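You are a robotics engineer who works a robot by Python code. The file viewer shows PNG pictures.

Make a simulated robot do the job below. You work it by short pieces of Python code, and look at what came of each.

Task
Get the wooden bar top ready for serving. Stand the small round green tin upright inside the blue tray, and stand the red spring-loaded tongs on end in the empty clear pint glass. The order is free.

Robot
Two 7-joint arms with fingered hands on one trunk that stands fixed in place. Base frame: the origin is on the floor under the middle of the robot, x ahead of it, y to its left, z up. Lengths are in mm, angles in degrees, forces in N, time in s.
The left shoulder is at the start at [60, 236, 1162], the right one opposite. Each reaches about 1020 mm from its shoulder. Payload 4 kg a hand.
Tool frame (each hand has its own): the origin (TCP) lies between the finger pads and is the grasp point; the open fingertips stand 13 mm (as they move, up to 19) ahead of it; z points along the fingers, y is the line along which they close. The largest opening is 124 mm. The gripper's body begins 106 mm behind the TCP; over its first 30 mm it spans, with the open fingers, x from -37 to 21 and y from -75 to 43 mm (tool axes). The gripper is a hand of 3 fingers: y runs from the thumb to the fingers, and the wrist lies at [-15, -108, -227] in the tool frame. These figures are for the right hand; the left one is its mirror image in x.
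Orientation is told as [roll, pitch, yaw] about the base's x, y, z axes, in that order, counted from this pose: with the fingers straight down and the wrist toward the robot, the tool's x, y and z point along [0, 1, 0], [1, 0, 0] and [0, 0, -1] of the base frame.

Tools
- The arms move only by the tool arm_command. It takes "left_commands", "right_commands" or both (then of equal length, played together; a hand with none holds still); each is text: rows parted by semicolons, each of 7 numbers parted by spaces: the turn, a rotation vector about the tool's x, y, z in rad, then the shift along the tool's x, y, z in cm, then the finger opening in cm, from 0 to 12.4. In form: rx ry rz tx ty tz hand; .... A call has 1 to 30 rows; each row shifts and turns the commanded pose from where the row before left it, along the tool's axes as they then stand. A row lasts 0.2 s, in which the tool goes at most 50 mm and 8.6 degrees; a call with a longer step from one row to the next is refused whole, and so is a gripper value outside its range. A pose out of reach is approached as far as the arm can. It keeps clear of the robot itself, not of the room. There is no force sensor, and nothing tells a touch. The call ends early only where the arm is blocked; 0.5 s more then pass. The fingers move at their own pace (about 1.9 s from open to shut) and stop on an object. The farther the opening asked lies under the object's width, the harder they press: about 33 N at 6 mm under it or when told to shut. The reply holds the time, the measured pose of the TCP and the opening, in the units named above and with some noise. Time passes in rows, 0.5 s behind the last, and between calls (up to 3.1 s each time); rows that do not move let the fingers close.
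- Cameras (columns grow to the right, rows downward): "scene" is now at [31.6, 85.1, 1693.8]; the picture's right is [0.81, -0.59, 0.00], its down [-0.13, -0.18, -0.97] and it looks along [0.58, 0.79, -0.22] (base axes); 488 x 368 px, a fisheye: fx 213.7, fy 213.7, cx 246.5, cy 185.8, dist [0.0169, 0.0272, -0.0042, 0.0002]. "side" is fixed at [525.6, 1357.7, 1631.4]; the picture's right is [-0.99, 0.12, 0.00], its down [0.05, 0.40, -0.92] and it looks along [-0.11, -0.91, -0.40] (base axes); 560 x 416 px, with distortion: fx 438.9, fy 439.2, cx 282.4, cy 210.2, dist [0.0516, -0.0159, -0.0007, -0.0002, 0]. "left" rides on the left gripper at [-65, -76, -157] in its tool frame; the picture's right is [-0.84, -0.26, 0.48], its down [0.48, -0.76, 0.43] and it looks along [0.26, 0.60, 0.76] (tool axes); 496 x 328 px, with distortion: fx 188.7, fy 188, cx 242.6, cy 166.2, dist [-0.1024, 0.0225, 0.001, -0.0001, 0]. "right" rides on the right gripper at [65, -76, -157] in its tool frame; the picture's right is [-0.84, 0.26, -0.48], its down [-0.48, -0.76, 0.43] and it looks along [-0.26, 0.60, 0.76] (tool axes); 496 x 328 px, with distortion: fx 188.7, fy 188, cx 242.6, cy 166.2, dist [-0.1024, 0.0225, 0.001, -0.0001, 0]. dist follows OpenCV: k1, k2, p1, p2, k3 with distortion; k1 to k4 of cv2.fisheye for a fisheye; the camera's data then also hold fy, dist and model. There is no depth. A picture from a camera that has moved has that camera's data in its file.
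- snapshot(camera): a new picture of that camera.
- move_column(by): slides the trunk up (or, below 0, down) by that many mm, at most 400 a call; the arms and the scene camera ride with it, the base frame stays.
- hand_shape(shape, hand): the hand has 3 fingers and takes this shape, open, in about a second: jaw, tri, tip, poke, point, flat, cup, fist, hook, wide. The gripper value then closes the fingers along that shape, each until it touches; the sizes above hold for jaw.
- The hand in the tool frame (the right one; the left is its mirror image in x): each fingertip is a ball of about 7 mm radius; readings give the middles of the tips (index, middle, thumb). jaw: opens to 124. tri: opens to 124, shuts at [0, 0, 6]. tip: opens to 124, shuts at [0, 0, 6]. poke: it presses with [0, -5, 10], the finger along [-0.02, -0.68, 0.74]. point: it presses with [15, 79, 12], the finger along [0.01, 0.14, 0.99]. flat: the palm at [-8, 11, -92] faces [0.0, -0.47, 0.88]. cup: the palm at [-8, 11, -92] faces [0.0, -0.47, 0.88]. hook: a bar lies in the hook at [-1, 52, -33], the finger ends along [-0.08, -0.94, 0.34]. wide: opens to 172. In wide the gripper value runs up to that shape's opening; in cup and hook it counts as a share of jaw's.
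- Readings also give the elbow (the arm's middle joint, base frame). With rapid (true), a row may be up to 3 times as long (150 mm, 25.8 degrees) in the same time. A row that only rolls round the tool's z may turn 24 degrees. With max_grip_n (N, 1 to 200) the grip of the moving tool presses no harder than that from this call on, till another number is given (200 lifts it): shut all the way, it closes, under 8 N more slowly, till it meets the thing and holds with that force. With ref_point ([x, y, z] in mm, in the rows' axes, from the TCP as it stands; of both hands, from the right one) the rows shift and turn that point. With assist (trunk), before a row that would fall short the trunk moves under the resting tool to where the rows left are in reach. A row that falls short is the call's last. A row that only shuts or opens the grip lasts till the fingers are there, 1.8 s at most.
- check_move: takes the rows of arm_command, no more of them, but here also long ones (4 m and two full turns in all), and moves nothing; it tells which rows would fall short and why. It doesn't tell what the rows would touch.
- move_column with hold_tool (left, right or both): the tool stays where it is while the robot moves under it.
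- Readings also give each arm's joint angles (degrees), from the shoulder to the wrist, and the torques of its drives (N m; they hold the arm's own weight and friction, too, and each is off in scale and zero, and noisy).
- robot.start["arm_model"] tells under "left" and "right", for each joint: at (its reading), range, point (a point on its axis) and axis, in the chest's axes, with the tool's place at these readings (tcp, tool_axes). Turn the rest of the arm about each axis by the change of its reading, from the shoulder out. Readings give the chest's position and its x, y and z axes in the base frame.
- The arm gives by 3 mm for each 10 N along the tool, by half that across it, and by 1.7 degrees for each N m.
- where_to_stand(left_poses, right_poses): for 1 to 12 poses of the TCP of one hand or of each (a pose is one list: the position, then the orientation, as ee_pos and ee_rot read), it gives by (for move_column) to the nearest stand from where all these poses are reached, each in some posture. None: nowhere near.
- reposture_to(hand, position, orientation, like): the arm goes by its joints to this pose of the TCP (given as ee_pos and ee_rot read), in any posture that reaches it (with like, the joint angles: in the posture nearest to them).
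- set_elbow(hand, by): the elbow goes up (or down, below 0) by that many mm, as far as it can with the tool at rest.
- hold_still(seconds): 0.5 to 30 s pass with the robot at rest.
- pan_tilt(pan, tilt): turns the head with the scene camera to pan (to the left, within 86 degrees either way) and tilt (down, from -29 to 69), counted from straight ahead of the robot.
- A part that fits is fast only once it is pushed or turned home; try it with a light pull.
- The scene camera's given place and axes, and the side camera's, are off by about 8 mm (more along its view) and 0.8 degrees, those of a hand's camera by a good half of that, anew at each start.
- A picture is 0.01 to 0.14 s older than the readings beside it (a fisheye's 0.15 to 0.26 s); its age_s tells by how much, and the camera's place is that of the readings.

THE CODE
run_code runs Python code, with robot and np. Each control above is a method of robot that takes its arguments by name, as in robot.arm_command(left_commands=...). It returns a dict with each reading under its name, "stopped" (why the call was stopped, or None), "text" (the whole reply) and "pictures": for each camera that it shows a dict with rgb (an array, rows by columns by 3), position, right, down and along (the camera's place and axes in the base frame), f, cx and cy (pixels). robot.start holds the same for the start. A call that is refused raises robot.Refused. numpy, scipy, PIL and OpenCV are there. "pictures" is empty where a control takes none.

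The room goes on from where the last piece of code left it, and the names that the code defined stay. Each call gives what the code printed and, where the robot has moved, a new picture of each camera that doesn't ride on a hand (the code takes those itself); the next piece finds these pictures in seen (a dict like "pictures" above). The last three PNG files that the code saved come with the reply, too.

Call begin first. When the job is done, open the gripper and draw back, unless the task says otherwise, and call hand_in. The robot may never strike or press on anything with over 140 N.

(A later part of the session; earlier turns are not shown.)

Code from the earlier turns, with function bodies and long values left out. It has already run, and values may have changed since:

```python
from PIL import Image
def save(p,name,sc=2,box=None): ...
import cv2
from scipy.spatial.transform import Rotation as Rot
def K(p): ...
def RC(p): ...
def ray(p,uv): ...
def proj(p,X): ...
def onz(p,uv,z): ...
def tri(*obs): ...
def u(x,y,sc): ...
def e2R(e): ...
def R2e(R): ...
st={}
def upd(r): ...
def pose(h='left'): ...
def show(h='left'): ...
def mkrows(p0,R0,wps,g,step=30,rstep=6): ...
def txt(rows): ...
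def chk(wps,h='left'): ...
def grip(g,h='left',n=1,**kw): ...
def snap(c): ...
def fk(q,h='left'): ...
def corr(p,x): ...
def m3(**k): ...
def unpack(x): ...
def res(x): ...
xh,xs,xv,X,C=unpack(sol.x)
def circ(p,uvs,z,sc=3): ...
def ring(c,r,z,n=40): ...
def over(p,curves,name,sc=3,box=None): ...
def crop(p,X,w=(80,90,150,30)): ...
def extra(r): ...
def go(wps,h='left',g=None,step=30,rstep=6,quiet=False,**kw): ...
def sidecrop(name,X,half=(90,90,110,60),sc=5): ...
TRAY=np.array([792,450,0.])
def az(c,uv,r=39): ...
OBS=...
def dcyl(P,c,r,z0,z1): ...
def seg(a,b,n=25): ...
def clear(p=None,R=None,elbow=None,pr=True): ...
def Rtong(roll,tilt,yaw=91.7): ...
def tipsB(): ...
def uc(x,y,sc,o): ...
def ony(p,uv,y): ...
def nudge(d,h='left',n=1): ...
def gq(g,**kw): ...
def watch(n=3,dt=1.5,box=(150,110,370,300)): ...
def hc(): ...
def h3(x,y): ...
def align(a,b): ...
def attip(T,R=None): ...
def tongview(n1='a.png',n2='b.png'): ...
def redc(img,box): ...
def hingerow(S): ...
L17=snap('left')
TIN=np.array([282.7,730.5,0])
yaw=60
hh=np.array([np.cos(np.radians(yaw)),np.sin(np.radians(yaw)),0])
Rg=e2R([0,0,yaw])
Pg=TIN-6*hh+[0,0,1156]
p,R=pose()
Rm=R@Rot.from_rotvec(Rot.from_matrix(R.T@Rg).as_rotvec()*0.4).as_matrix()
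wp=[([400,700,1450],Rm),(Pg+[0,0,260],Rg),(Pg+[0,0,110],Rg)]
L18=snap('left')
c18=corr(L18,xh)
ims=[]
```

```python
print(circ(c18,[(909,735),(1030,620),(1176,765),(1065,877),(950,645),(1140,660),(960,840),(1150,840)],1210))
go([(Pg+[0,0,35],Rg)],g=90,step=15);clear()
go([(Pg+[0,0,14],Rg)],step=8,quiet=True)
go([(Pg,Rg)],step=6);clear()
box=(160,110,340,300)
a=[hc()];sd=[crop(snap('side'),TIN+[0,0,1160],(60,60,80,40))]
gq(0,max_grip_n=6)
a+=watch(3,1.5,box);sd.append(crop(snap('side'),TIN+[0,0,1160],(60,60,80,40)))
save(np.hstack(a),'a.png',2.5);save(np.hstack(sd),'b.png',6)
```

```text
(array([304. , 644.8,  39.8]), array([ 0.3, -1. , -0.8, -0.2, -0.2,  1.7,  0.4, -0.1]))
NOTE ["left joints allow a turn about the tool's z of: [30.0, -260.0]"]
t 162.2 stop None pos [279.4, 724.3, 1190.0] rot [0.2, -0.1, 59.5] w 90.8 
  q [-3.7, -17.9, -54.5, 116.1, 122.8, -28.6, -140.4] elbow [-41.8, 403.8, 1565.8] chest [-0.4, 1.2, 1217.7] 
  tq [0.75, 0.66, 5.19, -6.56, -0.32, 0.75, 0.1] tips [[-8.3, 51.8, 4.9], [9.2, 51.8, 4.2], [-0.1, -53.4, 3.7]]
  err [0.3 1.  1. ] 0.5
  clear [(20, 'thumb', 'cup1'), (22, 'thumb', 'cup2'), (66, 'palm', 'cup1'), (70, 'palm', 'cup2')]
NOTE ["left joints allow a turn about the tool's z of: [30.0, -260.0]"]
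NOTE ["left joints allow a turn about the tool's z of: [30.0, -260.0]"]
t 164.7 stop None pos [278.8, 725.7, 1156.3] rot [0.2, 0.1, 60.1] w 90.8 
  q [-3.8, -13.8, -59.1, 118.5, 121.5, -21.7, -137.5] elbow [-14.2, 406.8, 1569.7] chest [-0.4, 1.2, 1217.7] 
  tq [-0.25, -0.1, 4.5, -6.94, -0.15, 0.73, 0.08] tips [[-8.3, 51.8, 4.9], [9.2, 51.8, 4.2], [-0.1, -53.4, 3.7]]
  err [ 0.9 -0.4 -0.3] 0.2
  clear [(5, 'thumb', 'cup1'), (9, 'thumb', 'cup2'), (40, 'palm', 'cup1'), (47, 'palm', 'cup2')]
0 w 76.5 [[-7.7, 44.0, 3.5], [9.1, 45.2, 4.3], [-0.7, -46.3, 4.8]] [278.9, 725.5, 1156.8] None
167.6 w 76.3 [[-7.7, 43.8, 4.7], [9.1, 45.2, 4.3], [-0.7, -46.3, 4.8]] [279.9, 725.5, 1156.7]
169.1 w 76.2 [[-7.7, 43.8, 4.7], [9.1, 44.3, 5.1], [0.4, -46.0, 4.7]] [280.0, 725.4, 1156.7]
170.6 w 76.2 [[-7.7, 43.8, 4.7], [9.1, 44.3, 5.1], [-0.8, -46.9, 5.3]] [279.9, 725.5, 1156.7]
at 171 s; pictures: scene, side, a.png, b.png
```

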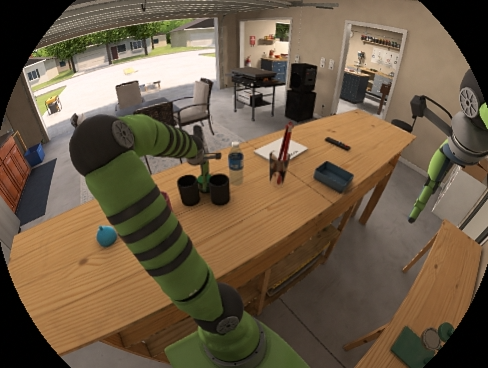

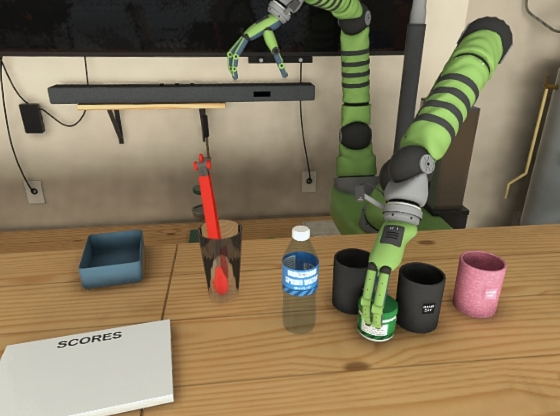

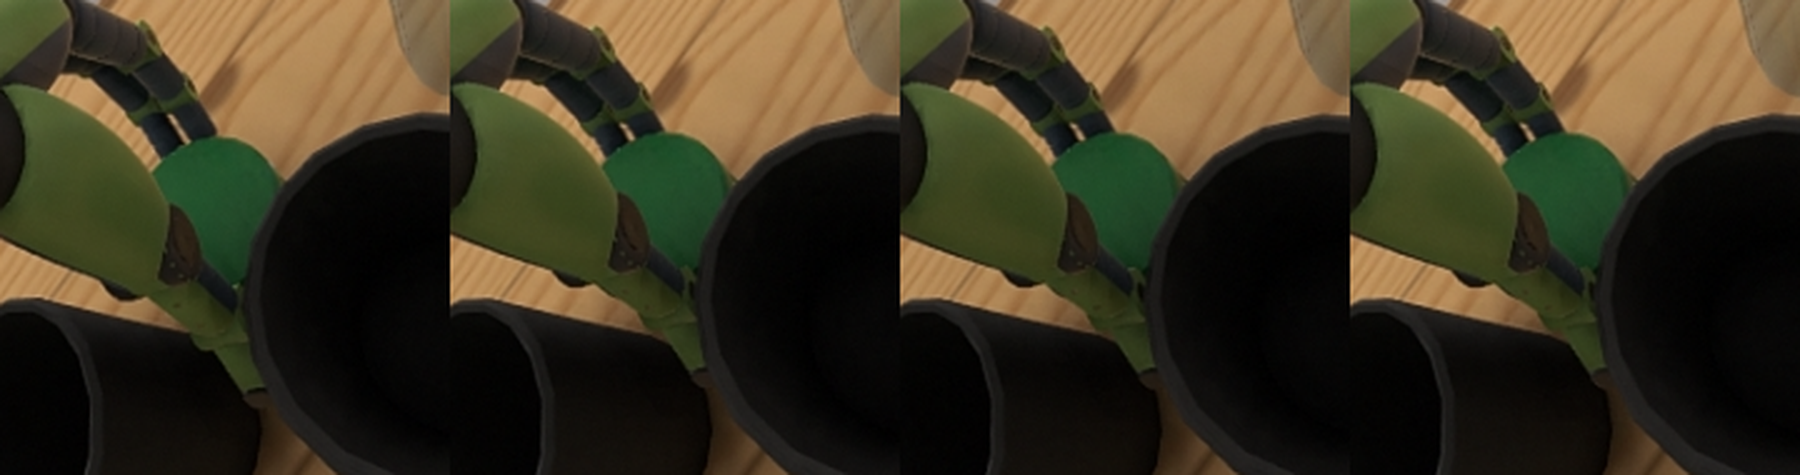

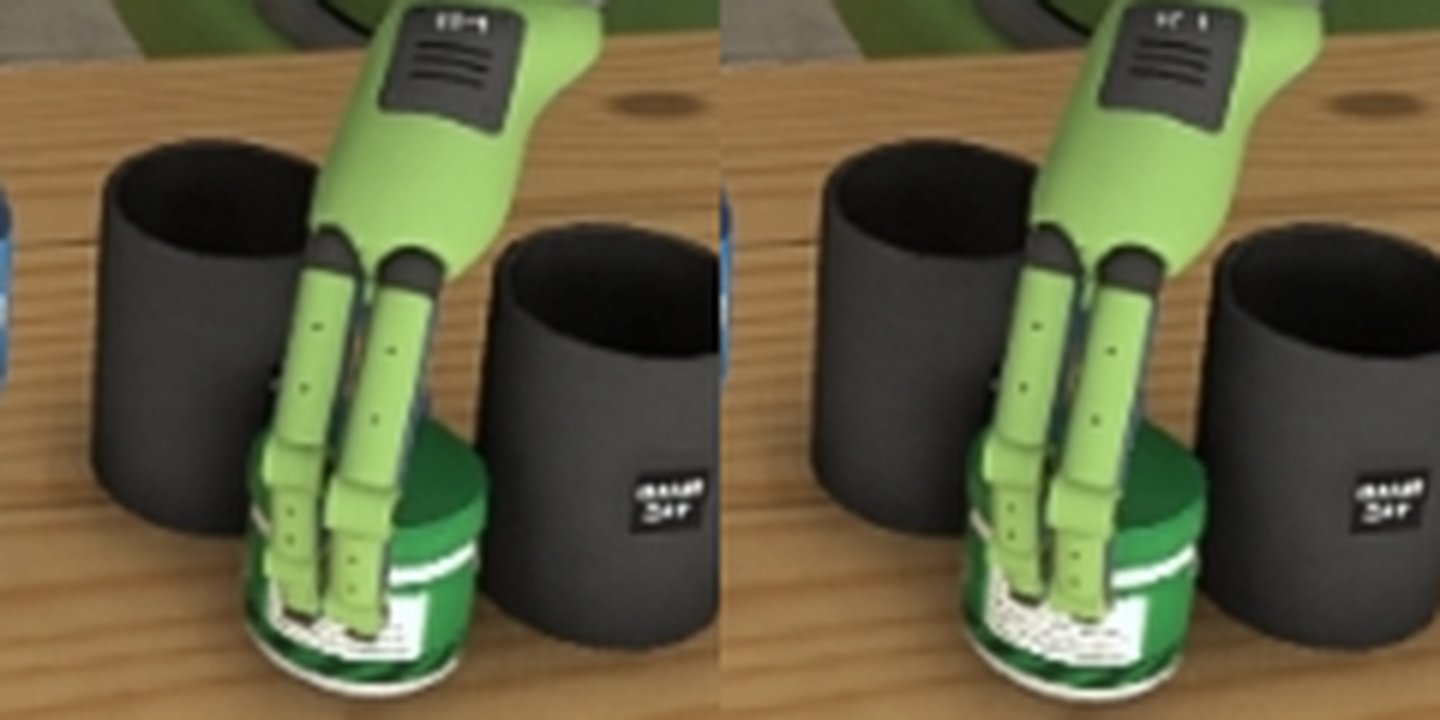

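```python
Pgrasp,Rgrasp=pose()
nudge([0,0,4],n=2)
p,R=pose()
go([(p+60*hh,R)],step=8,quiet=True);a=[hc()];print(st['left_grip_width'],st['left_fingertips'])
if st['left_grip_width']>65:
    go([([300,865,p[2]],e2R([0,0,80]))],step=10,rstep=3)
    a+=watch(3,2,box)
save(np.hstack(a),'a.png',2.5);sidecrop('b.png',pose()[0],(70,70,70,50),6);
```

```text
nudge -> [278.7, 724.6, 1159.8] [0.2, 0.2, 60.1] None
NOTE ["left joints allow a turn about the tool's z of: [30.0, -160.0]"]
70.7 [[-8.2, 41.9, 4.9], [8.8, 43.0, 5.4], [1.2, -43.7, 5.4]]
NOTE ["left joints allow a turn about the tool's z of: [40.0, -110.0]"]
t 176.5 stop None pos [301.0, 865.7, 1159.3] rot [0.0, 0.0, 80.2] w 70.9 
  q [-65.8, -18.6, -117.0, 92.1, 115.0, -38.2, -122.9] elbow [33.4, 499.5, 1515.2] chest [0.6, 1.5, 1216.3] 
  tq [-0.13, 17.93, 4.96, -5.68, -0.45, 0.34, 0.04] tips [[-8.2, 41.9, 4.9], [9.3, 41.8, 5.5], [0.4, -44.4, 5.0]]
  err [-1.  -0.7  0.5] 0.2
178.5 w 70.9 [[-8.2, 41.9, 4.9], [9.3, 41.8, 5.5], [0.4, -44.4, 5.0]] [301.0, 865.5, 1159.4]
180.5 w 70.9 [[-8.2, 41.9, 4.9], [9.3, 41.8, 5.5], [0.4, -44.4, 5.0]] [301.0, 865.5, 1159.4]
182.5 w 70.9 [[-8.2, 41.9, 4.9], [9.3, 41.8, 5.5], [0.4, -44.4, 5.0]] [301.0, 865.5, 1159.4]
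at 183 s; pictures: scene, side, a.png, b.png
```

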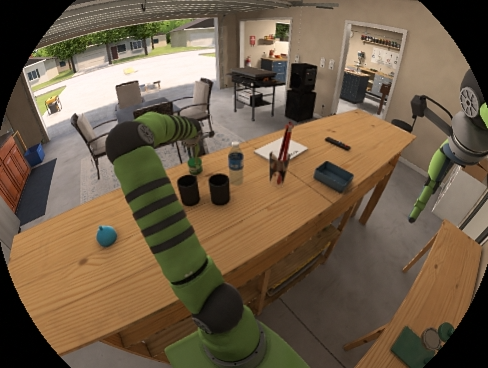

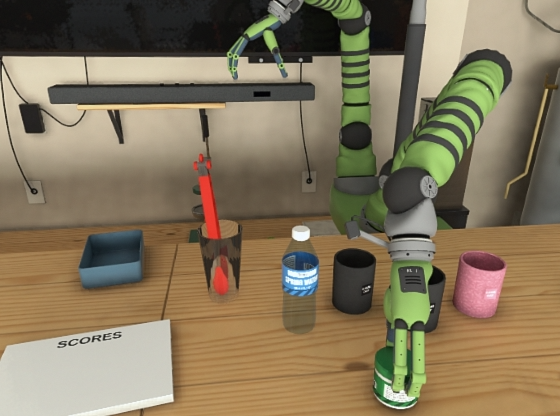

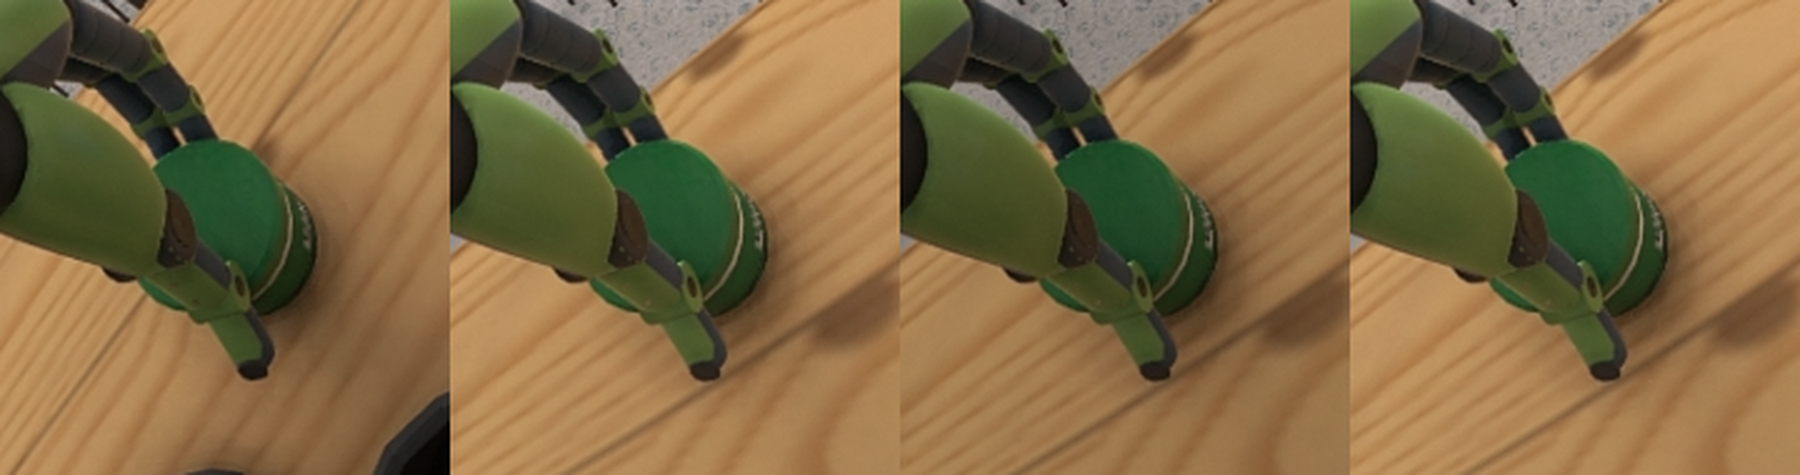

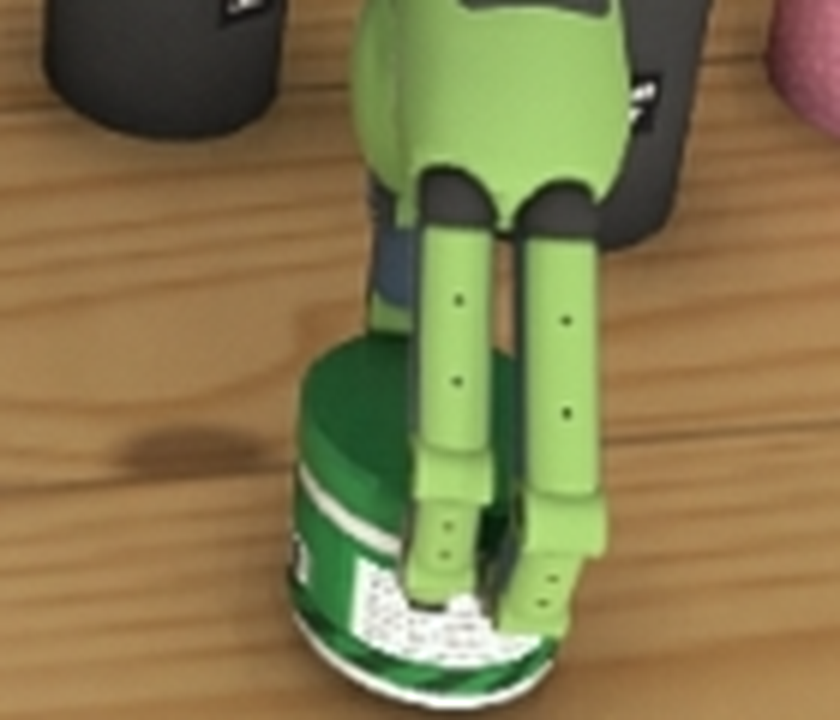

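```python
gq(90)
p,R=pose()
go([(p+[0,0,50],R),(p+[-20,0,90],e2R([0,-16,85]))],step=15,g=108);clear()
upd(robot.hold_still(seconds=0.5))
def findtin(p,guess,z=1165):
    # fit lid top face outline from green mask along rays
    c=corr(p,xh);g=np.array(guess[:2],float)
    xs_=np.arange(-50,50.1,0.5);XX,YY=np.meshgrid(xs_,xs_)
    P=np.c_[XX.ravel()+g[0],YY.ravel()+g[1],np.full(XX.size,z)];uv=proj(c,P).astype(np.float32)
    return cv2.remap(p['rgb'],uv[:,0].reshape(XX.shape),uv[:,1].reshape(XX.shape),cv2.INTER_CUBIC)[::-1]
def topview(p,guess,name,z=1165,r=33.5):
    im=cv2.resize(np.ascontiguousarray(findtin(p,guess,z)),None,fx=4,fy=4,interpolation=cv2.INTER_CUBIC)
    cv2.circle(im,(402,402),int(r*8),(0,255,255),1);Image.fromarray(im).save(name)
L19=snap('left');TIN=np.array([302,871,0.]);topview(L19,TIN,'a.png');save(L19,'b.png',2)
```

```text
90 w 91.5 [[-8.1, 52.2, 5.1], [9.3, 51.4, 4.4], [-0.7, -52.9, 3.4]] [299.9, 868.3, 1158.8] None
NOTE ["left joints allow a turn about the tool's z of: [10.0, -130.0]"]
t 185.9 stop None pos [280.2, 867.6, 1249.1] rot [-0.1, -15.7, 84.8] w 109.3 
  q [-52.9, 1.2, -116.4, 101.0, 111.0, -22.2, -106.4] elbow [80.7, 400.0, 1581.0] chest [0.7, 1.7, 1216.1] 
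  tq [-0.9, 11.66, 2.13, -7.8, -0.36, 0.47, 0.08] tips [[-7.8, 61.3, 5.2], [8.6, 61.2, 5.1], [0.0, -62.8, 4.0]]
  err [-0.3  0.7 -0.3] 0.4
  clear [(87, 'cam', 'bottle'), (105, 'thumb', 'cup1'), (140, 'thumb', 'cup2'), (141, 'wrist', 'bottle')]
at 186 s; pictures: scene, side, a.png, b.png
```

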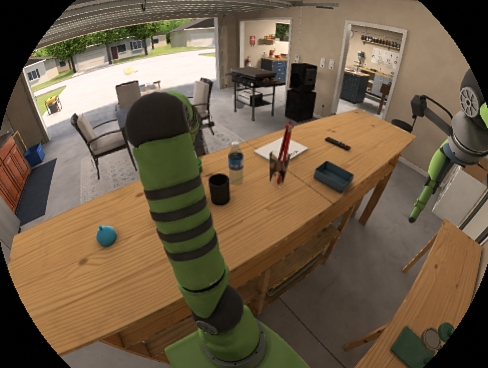

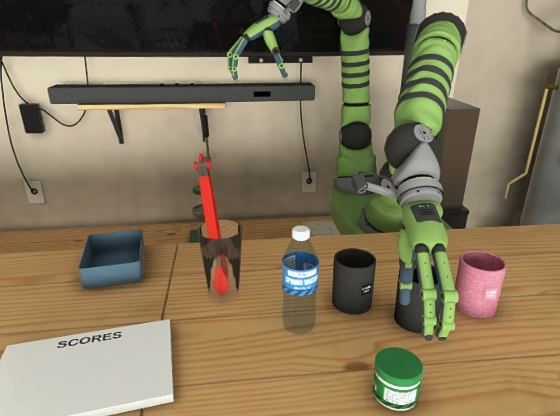

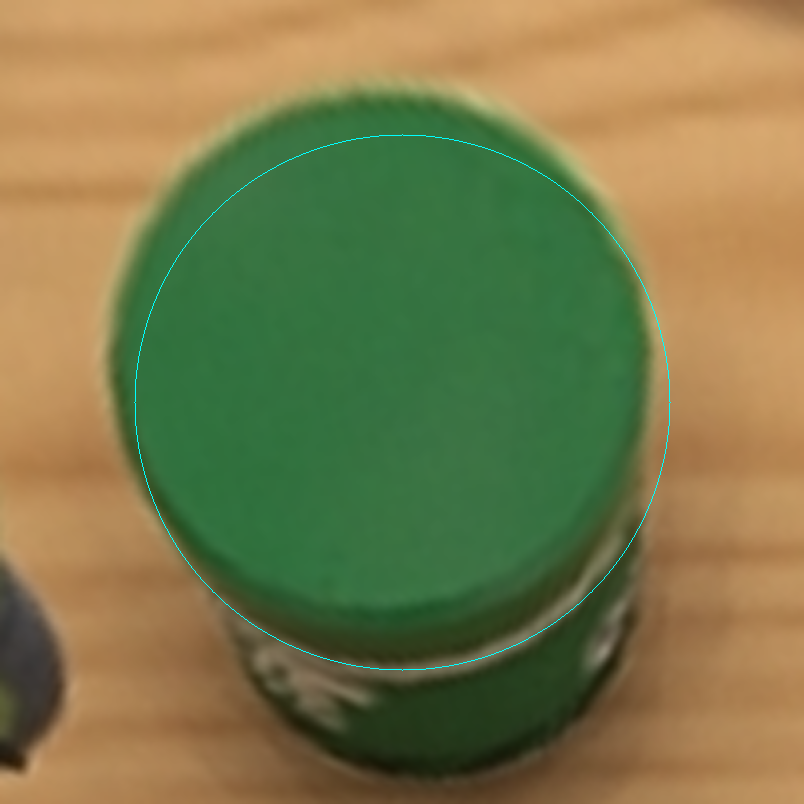

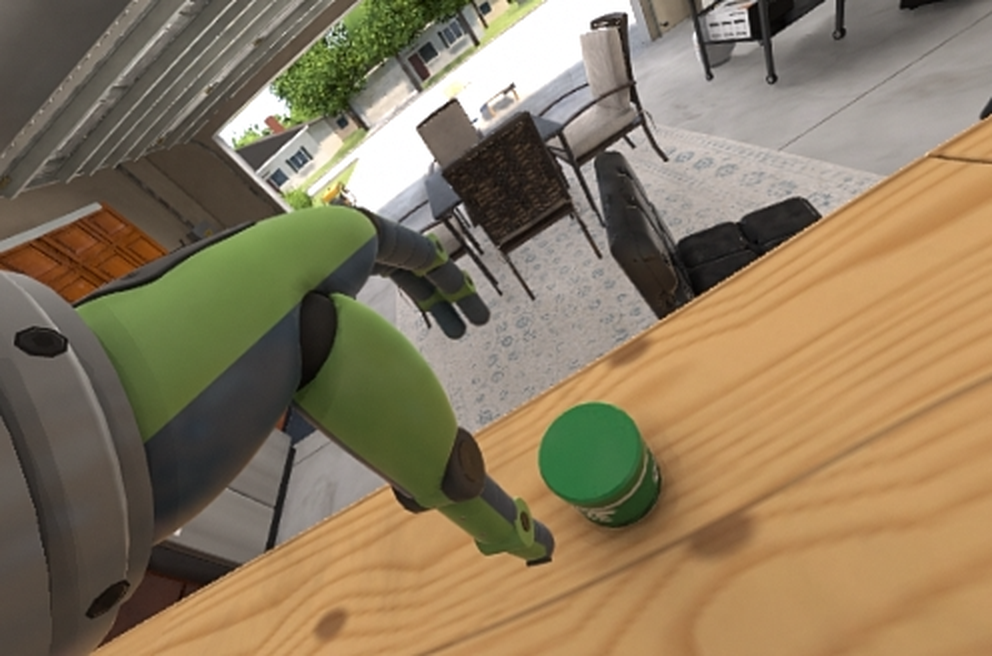

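```python
Sx=snap('side');a_=Sx['rgb'].astype(float)
print(onz(corr(Sx,xs),(399,363.5),1165))
TIN=np.array([299.5,876,0.]);yaw=85;hh=np.array([np.cos(np.radians(yaw)),np.sin(np.radians(yaw)),0])
Rg=e2R([0,-16,yaw]);Pg=TIN-7*hh+[0,0,1144]
clear(Pg,Rg)
go([(Pg+[0,0,40],Rg)],step=15,quiet=True);go([(Pg+[0,0,12],Rg)],step=10,quiet=True);go([(Pg,Rg)],step=6);clear()
def gc(img,box=(215,150,300,255)):
    a=img[box[1]:box[3],box[0]:box[2]].astype(float);m=np.clip((a[...,1]/(a[...,0]+1)-1.35)*4,0,1)*(a[...,1]>a[...,2]*1.2)
    yy,xx=np.mgrid[box[1]:box[3],box[0]:box[2]];return np.round([(m*xx).sum()/m.sum(),(m*yy).sum()/m.sum(),m.sum()],1).tolist()
box=(170,120,330,290)
def rep():
    L=snap('left');print(st['time'],'w',st['left_grip_width'],st['left_fingertips'],'z',st['left_ee_pos'][2],'green',gc(L['rgb']));return L['rgb'][box[1]:box[3],box[0]:box[2]]
def wait(n,dt):
    o=[]
    for i in range(n): upd(robot.hold_still(seconds=dt));o.append(rep())
    return o
gq(88);a=[rep()]
gq(0,max_grip_n=8);a+=wait(2,1)[-1:]
nudge([0,0,6],n=2);a+=[rep()]
a+=wait(9,1.5)[2::3]
save(np.vstack([np.hstack(a[:3]),np.hstack(a[3:])]),'a.png',3.4);sidecrop('b.png',pose()[0],(70,70,70,50),6);
```

```text
[ 300.1  876.4 1165. ]
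  clear [(20, 'cam', 'bottle'), (51, 'wrist', 'cup1'), (66, 'palm', 'cup1'), (70, 'wrist', 'cup2')]
NOTE ["left joints allow a turn about the tool's z of: [20.0, -320.0]"]
NOTE ["left joints allow a turn about the tool's z of: [30.0, -320.0]"]
NOTE ["left joints allow a turn about the tool's z of: [210.0, -320.0]"]
t 190.1 stop None pos [297.3, 869.7, 1144.5] rot [-0.1, -15.9, 85.2] w 109.3 
  q [-63.8, -15.4, -117.0, 106.2, 72.9, -35.9, -76.2] elbow [40.4, 483.4, 1527.0] chest [0.7, 1.9, 1216.1] 
  tq [-1.39, 17.36, 5.02, -6.33, -0.54, -0.18, 0.11] tips [[-7.8, 61.3, 5.2], [8.6, 61.2, 5.1], [0.0, -62.8, 4.0]]
  err [ 1.6 -0.7 -0.5] 0.2
  clear [(22, 'cam', 'bottle'), (51, 'wrist', 'cup1'), (66, 'palm', 'cup1'), (72, 'wrist', 'cup2')]
88 w 89.5 [[-8.0, 50.5, 4.8], [9.2, 50.5, 4.7], [0.3, -52.2, 4.9]] [297.5, 869.8, 1144.2] None
191.4 w 89.5 [[-8.0, 50.5, 4.8], [9.2, 50.5, 4.7], [0.3, -52.2, 4.9]] z 1144.2 green [252.2, 191.8, 2393.0]
0 w 82.3 [[-7.8, 44.8, 5.7], [8.4, 43.8, 4.1], [-0.1, -44.2, 6.3]] [297.5, 869.8, 1144.1] None
193.8 w 81.8 [[-8.3, 44.2, 5.2], [8.4, 43.8, 4.1], [0.1, -44.9, 5.6]] z 1144.1 green [252.2, 189.6, 2259.3]
194.8 w 81.5 [[-8.3, 44.2, 5.2], [8.4, 43.8, 4.1], [0.1, -44.9, 5.6]] z 1144.1 green [252.2, 189.4, 2233.5]
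nudge -> [298.4, 869.1, 1150.3] [-0.1, -15.9, 85.3] None
195.7 w 80.4 [[-7.8, 45.8, 4.7], [8.4, 43.8, 4.1], [1.0, -45.5, 5.6]] z 1150.3 green [251.8, 190.0, 2283.5]
197.2 w 74.7 [[-7.8, 45.8, 4.7], [8.4, 43.8, 4.1], [-0.6, -44.7, 4.7]] z 1150.3 green [252.2, 188.9, 2209.1]
198.7 w 74.7 [[-7.8, 45.8, 4.7], [8.4, 43.8, 4.1], [-0.6, -44.7, 4.7]] z 1150.3 green [252.2, 188.9, 2193.7]
200.2 w 76.6 [[-8.3, 44.3, 5.5], [9.9, 44.4, 5.2], [0.1, -46.0, 7.0]] z 1150.3 green [252.4, 189.7, 2237.9]
201.7 w 75.7 [[-8.4, 45.3, 4.9], [8.4, 44.2, 6.1], [0.4, -46.2, 5.8]] z 1150.3 green [251.9, 189.9, 2256.5]
203.2 w 74.9 [[-8.4, 45.3, 4.9], [8.4, 44.2, 6.1], [-0.9, -46.3, 5.7]] z 1150.3 green [252.6, 189.2, 2212.1]
204.7 w 76.1 [[-8.4, 45.3, 4.9], [8.4, 44.2, 6.1], [0.2, -44.8, 6.0]] z 1150.3 green [252.0, 189.6, 2243.9]
206.2 w 76.1 [[-8.4, 45.3, 4.9], [8.4, 44.2, 6.1], [0.2, -44.8, 6.0]] z 1150.3 green [252.1, 189.9, 2262.3]
207.7 w 76.1 [[-8.4, 45.3, 4.9], [8.4, 44.2, 6.1], [0.2, -44.8, 6.0]] z 1150.3 green [252.0, 189.6, 2240.0]
209.2 w 76.1 [[-8.4, 45.3, 4.9], [8.4, 44.2, 6.1], [0.2, -44.8, 6.0]] z 1150.3 green [252.0, 189.8, 2260.1]
at 209 s; pictures: scene, side, a.png, b.png
```

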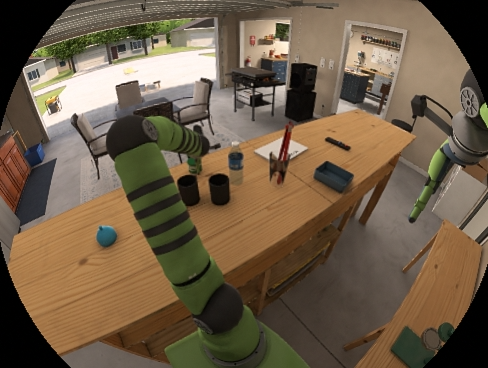

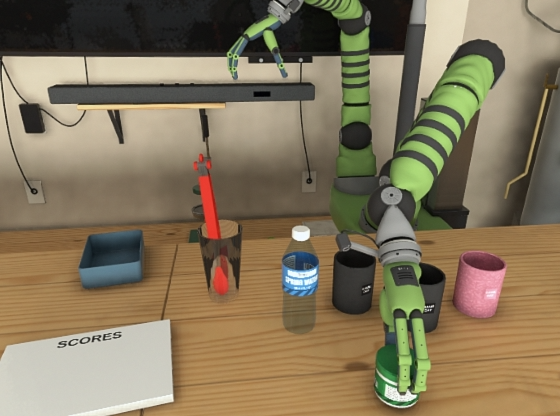

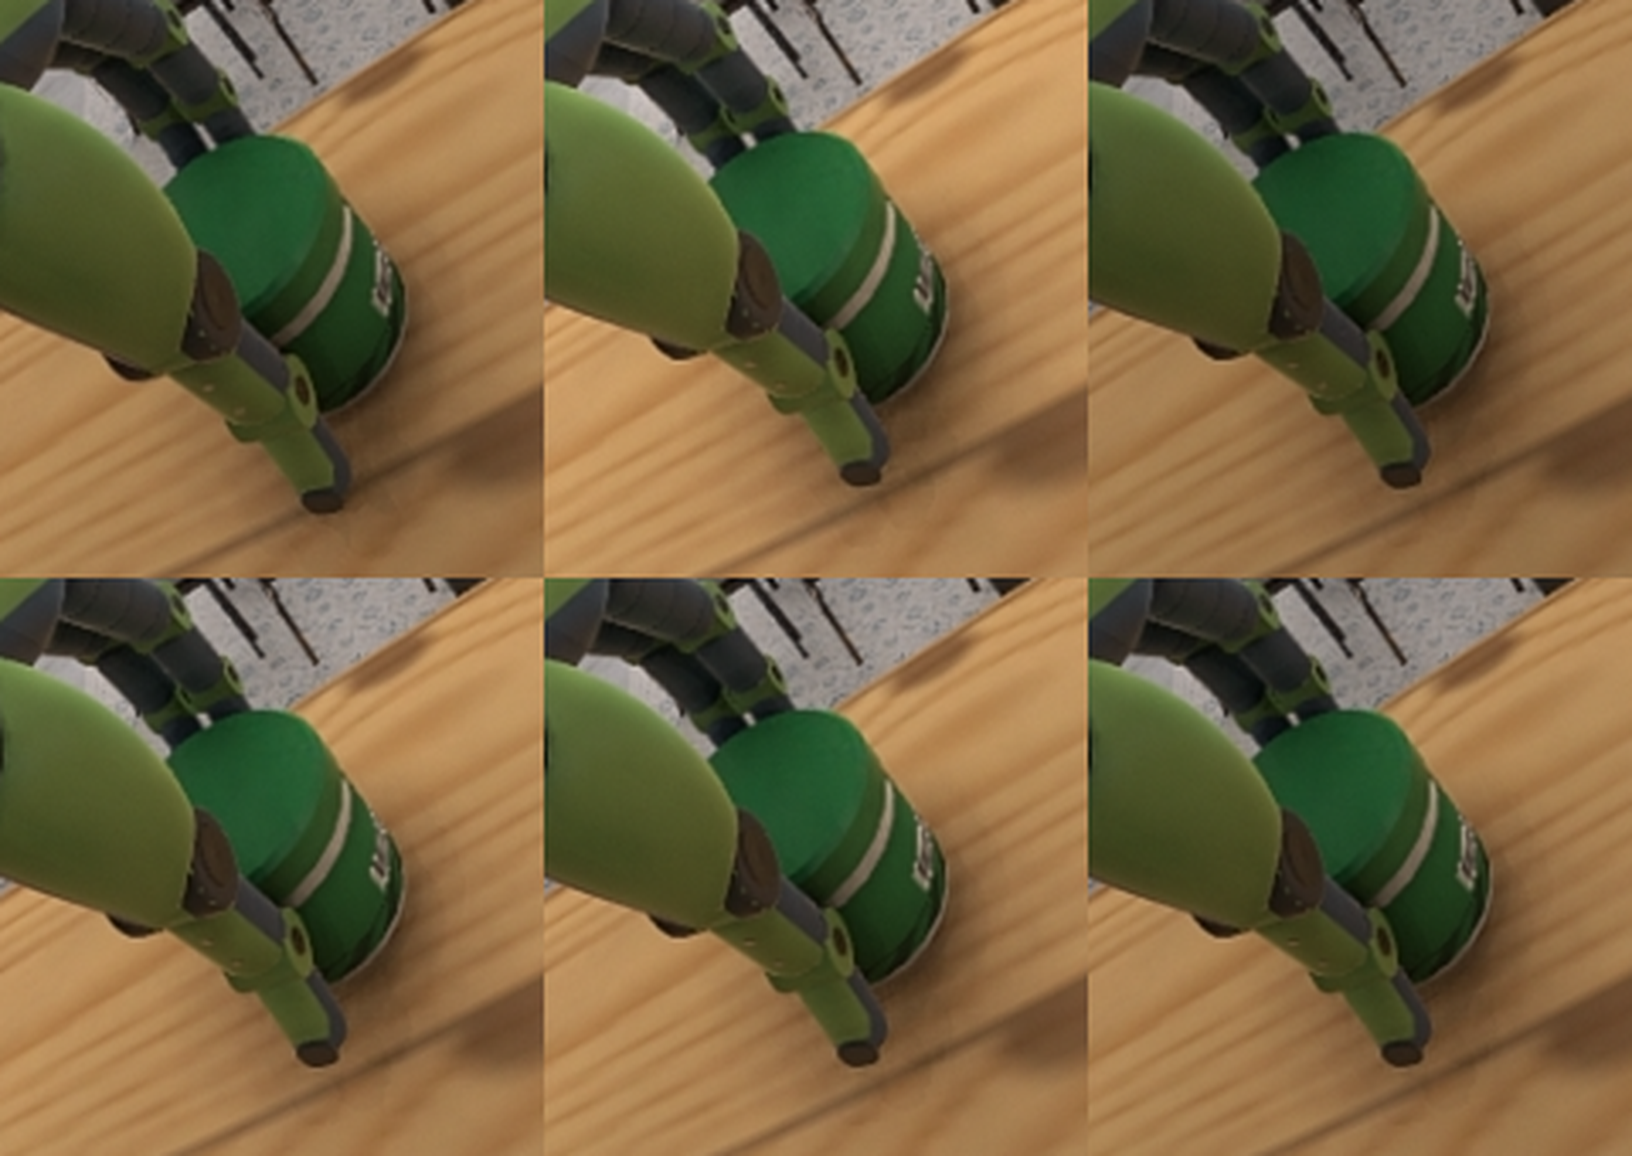

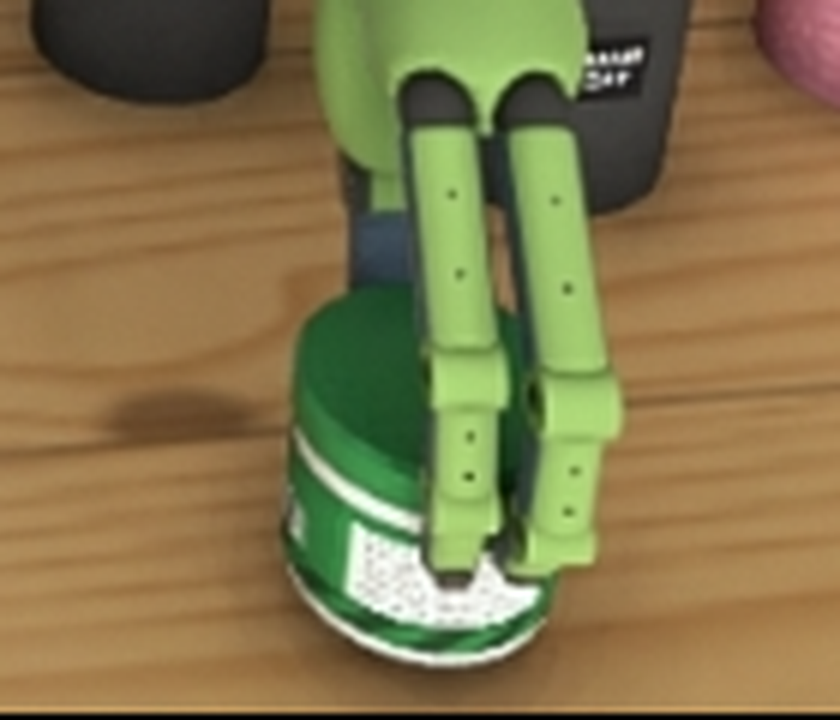

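```python
import io,contextlib
def goq(*a,**k):
    with contextlib.redirect_stdout(io.StringIO()) as f:
        try: r=go(*a,**k)
        finally: out=f.getvalue()
    for l in out.split('\n'):
        if ('NOTE' in l and not l.startswith('NOTE ["left joints allow')) or 'STOPPED' in l or ('NOTE' in l and l.count('",')+l.count("',")>0): print(l)
    return r
p,R=pose();a=[]
for k in range(3):
    s=(15,22,30)[k]
    goq([(p+[0,0,30],R),(p,R),(p+[0,0,30],R),(p+[0,0,4],R)],step=s);a.append(rep())
    if st['left_grip_width']<68: break
    goq([(p+[-60,0,4],R),(p+[-10,0,4],R),(p+[-60,20,4],R),(p+[-10,0,4],R)],step=s);a.append(rep())
    if st['left_grip_width']<68: break
show();clear()
while len(a)<6:a.append(a[-1])
save(np.vstack([np.hstack(a[:3]),np.hstack(a[3:])]),'a.png',3.4)
```

```text
211.4 w 76.1 [[-8.4, 45.3, 4.9], [8.4, 44.2, 6.1], [0.2, -44.8, 6.0]] z 1153.8 green [251.7, 189.4, 2189.2]
215.3 w 76.1 [[-8.4, 45.3, 4.9], [8.4, 44.0, 5.3], [0.2, -44.8, 6.0]] z 1153.5 green [251.9, 189.0, 2203.9]
217.4 w 76.0 [[-8.4, 45.3, 4.9], [8.4, 44.0, 5.3], [0.7, -44.5, 6.1]] z 1155.4 green [251.5, 189.4, 2220.2]
220.3 w 75.6 [[-8.4, 45.3, 4.9], [8.4, 44.0, 5.3], [0.0, -45.4, 6.5]] z 1153.9 green [251.7, 189.2, 2191.8]
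221.7 w 75.6 [[-8.4, 45.3, 4.9], [8.9, 44.2, 5.9], [0.0, -45.4, 6.5]] z 1155.3 green [251.8, 189.2, 2193.4]
223.8 w 75.5 [[-8.4, 45.3, 4.9], [8.9, 44.2, 5.9], [0.0, -45.4, 6.5]] z 1154.0 green [251.5, 188.9, 2170.5]
t 223.8 stop None pos [289.0, 868.4, 1154.0] rot [-0.1, -15.9, 85.3] w 75.5 
  q [-62.0, -12.9, -117.2, 106.7, 74.9, -33.2, -76.8] elbow [40.7, 470.0, 1540.0] chest [0.8, 1.8, 1216.1] 
  tq [-1.35, 16.52, 4.98, -7.33, -0.51, -0.21, 0.05] tips [[-8.4, 45.3, 4.9], [8.9, 44.2, 5.9], [0.0, -45.4, 6.5]]
  clear [(32, 'cam', 'bottle'), (55, 'wrist', 'cup1'), (67, 'palm', 'cup1'), (78, 'cam', 'cup2')]
at 224 s; pictures: scene, side, a.png
```

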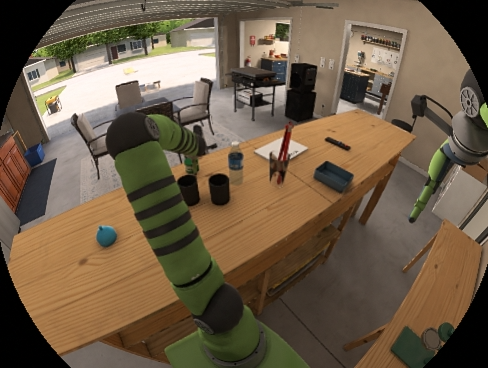

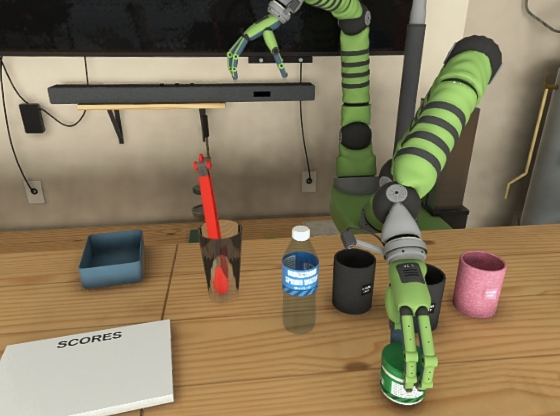

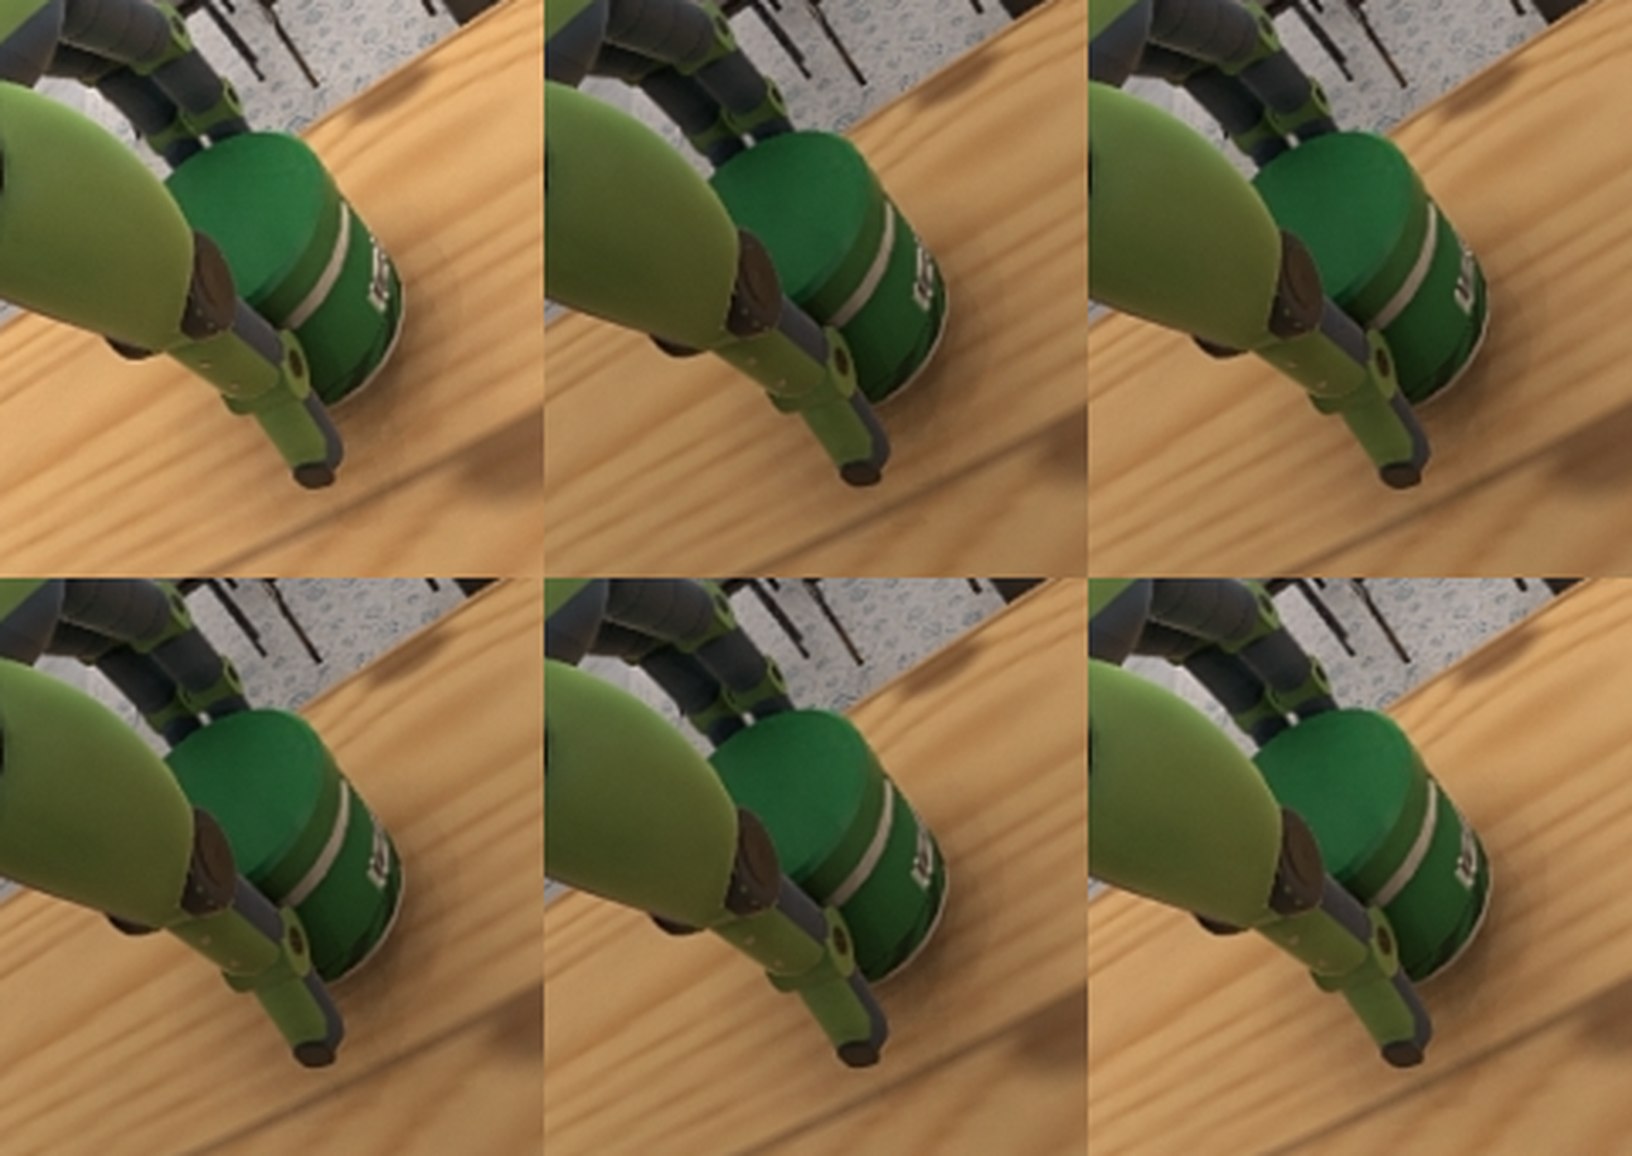

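```python
Rc=e2R([0,-16,80]);Rp=e2R([0,-16,74])
tinT=e2R([-0.1,-15.9,85.2]).T@(np.array([299.5,876,1109.])-np.array([297.5,869.8,1144.1]));print(tinT)
Pp=TRAY+[0,0,1112]-Rp@tinT;print(Pp)
route=[([270,850,1272],Rc),([245,700,1272],Rc),([260,540,1272],Rc),([430,430,1240],Rp),([640,420,1230],Rp),([Pp[0],Pp[1],1230],Rp),(Pp,Rp)]
p,R=pose()
rows=mkrows(p,R,route,0,step=1000,rstep=1000)
print(robot.check_move(left_commands=txt(rows))['text'])
for w in route: clear(w[0],w[1],np.array([100,350,1580]))
goq(route[:1],step=12,rstep=2);a=[rep()];show()
save(np.hstack(a),'a.png',3.4)
```

```text
[-1.4 -3.5 35.5]
[ 788.9  444.2 1147.1]
every row is in reach
left fingertips at the last pose, as now bent (base frame): [[808.0, 484.0, 1152.0], [791.0, 488.0, 1151.0], [776.0, 403.0, 1125.0]]
  clear [(106, 'thumb', 'cup1'), (111, 'cam', 'bottle'), (142, 'thumb', 'cup2'), (150, 'thumb', 'bottle')]
  clear [(87, 'thumb', 'cup1'), (87, 'thumb', 'cup2'), (133, 'palm', 'cup1'), (139, 'palm', 'cup2')]
  clear [(142, 'thumb', 'cup2'), (152, 'palm', 'cup2'), (186, 'palm', 'cup1'), (192, 'thumb', 'cup1')]
  clear [(138, 'palm', 'tongs'), (153, 'palm', 'glass'), (187, 'thumb', 'glass'), (188, 'thumb', 'tongs')]
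  clear [(110, 'palm', 'tongs'), (136, 'palm', 'glass'), (159, 'thumb', 'tongs'), (167, 'thumb', 'glass')]
  clear [(191, 'palm', 'tongs'), (196, 'fore', 'tongs'), (212, 'wrist', 'tongs'), (215, 'palm', 'glass')]
  clear [(189, 'fore', 'tongs'), (192, 'palm', 'tongs'), (205, 'palm', 'glass'), (212, 'wrist', 'tongs')]
227.3 w 75.5 [[-8.4, 45.3, 4.9], [8.9, 44.2, 5.9], [0.0, -45.4, 6.5]] z 1269.2 green [252.9, 191.2, 2418.4]
t 227.3 stop None pos [267.5, 849.2, 1269.2] rot [0.1, -16.3, 80.0] w 75.5 
  q [-63.3, 7.9, -133.1, 103.8, 135.4, -13.4, -130.9] elbow [96.3, 362.3, 1593.6] chest [0.8, 1.4, 1216.1] 
  tq [-0.98, 12.56, 1.39, -8.23, -0.24, 0.91, 0.13] tips [[-8.4, 45.3, 4.9], [8.9, 44.2, 5.9], [0.0, -45.4, 6.5]]
at 227 s; pictures: scene, side, a.png
```

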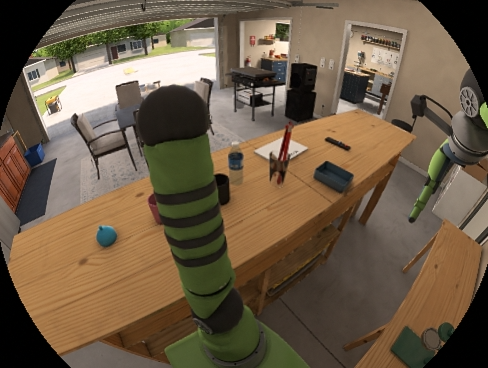

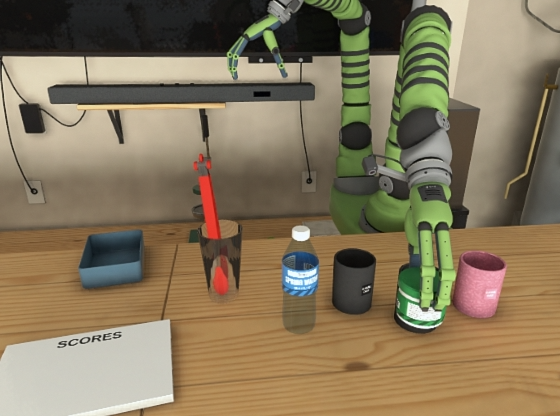

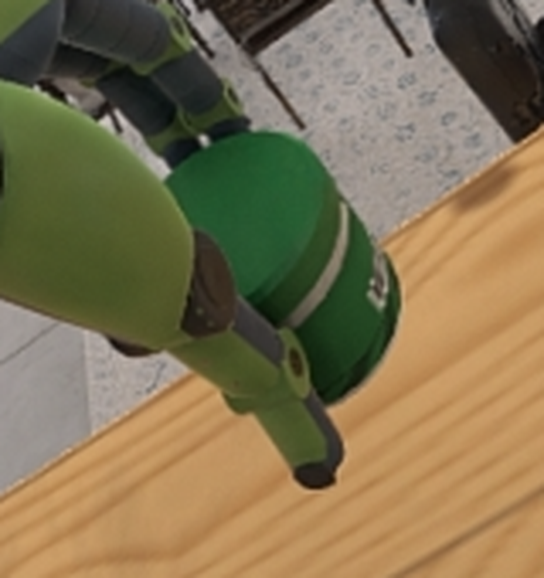

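```python
a=[]
for w in route[1:4]:
    goq([w],step=12,rstep=2);a.append(rep());print('   ',st['left_ee_pos'],st['left_joint angles'],st['left_elbow']);clear()
    if st['left_grip_width']<68: print('LOST');break
save(np.hstack(a),'a.png',3.4)
```

```text
Traceback (most recent call last):
  File "code45", line 4, in <module>
    goq([w],step=12,rstep=2);a.append(rep());print('   ',st['left_ee_pos'],st['left_joint angles'],st['left_elbow']);clear()
    ~~~^^^^^^^^^^^^^^^^^^^^^
  File "code43", line 5, in goq
    try: r=go(*a,**k)
           ~~^^^^^^^^
  File "code11", line 15, in go
    if np.linalg.norm(ep)>12 or er>4: raise RuntimeError('fell short %s %.1f'%(ep,er))
                                      ^^^^^^^^^^^^^^^^^^^^^^^^^^^^^^^^^^^^^^^^^^^^^^^^
RuntimeError: fell short [ -7.3 -22.7  -0.3] 0.5
at 230 s; pictures: scene, side
```

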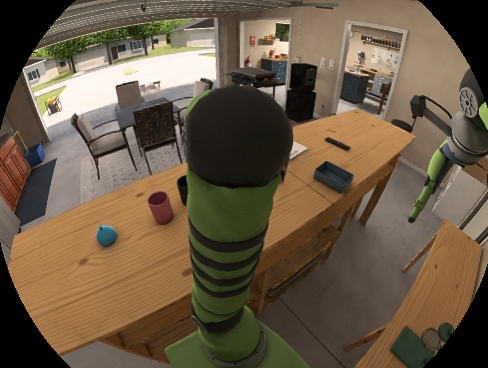

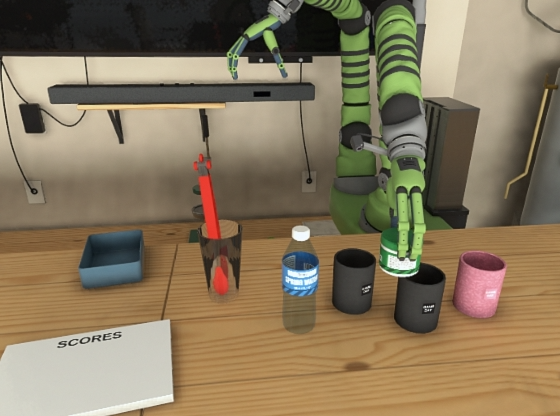

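```python
print(st['text']);print(np.round(fk(st['left_joint angles'])[2]))
p,R=pose()
print(robot.check_move(left_commands=txt(mkrows(p,R,route[1:],0,step=1000,rstep=1000)))['text'])
```

```text
time: 230.2
left_ee_pos: [252.3, 722.7, 1272.3]
left_ee_rot: [0.2, -16.1, 80.4]
left_grip_width: 75.5
left_shape: jaw
left_fingertips: [[-8.4, 45.3, 4.9], [9.1, 43.6, 5.1], [0.0, -45.4, 6.5]]
left_joint angles: [-74.3, 27.2, -146.6, 123.8, 164.4, -7.9, -152.2]
left_joint torques: [-1.11, 6.34, -0.43, -8.56, -0.16, 0.97, 0.14]
left_elbow: [122.2, 227.9, 1610.9]
left hand out of reach, approached as far as the arm can: row 12 (row 12: joint 3, 5 at its end (1 is at the shoulder); short by 12.0 mm and 1.0 degrees)
right_ee_pos: [436.9, 66.2, 1477.2]
right_ee_rot: [0.0, 0.1, 0.0]
right_grip_width: 123.5
right_shape: jaw
right_fingertips: [[8.1, 68.8, 5.4], [-8.8, 69.7, 5.5], [0.0, -69.4, 2.1]]
right_joint angles: [-84.7, 16.7, -34.0, 83.9, -32.3, 74.3, 52.7]
right_joint torques: [-2.15, -10.1, 1.82, -6.15, -0.4, -0.4, 0.25]
right_elbow: [91.9, -226.2, 1616.3]
left joints allow a turn about the tool's z of: [0.0, -140.0]
trunk travel left (down, up): [-580.0, 10.0]
chest position: [0.8, 1.0, 1216.7]
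chest axes: [[1.0, 0.0, -0.0008], [0.0, 1.0, -0.001], [0.0008, 0.001, 1.0]]
head pan, tilt: [54.9, 39.9]
[[  60.  177. 1056.]
 [  60.  236. 1217.]
 [  75.  223. 1335.]
 [ 122.  229. 1612.]
 [ 158.  346. 1586.]
 [ 210.  560. 1461.]
 [ 219.  615. 1419.]]
left hand would fall short: row 1, 2 (row 1: joint 3, 5 at its end (1 is at the shoulder); short by 20.0 mm and 1.0 degrees; another posture of the arm reaches the last pose; with assist the robot looks for a place from which the rows are in reach)
left fingertips at the last pose, as now bent (base frame): [[808.0, 484.0, 1152.0], [791.0, 488.0, 1151.0], [776.0, 403.0, 1126.0]]
at 230 s; pictures: scene, side
```

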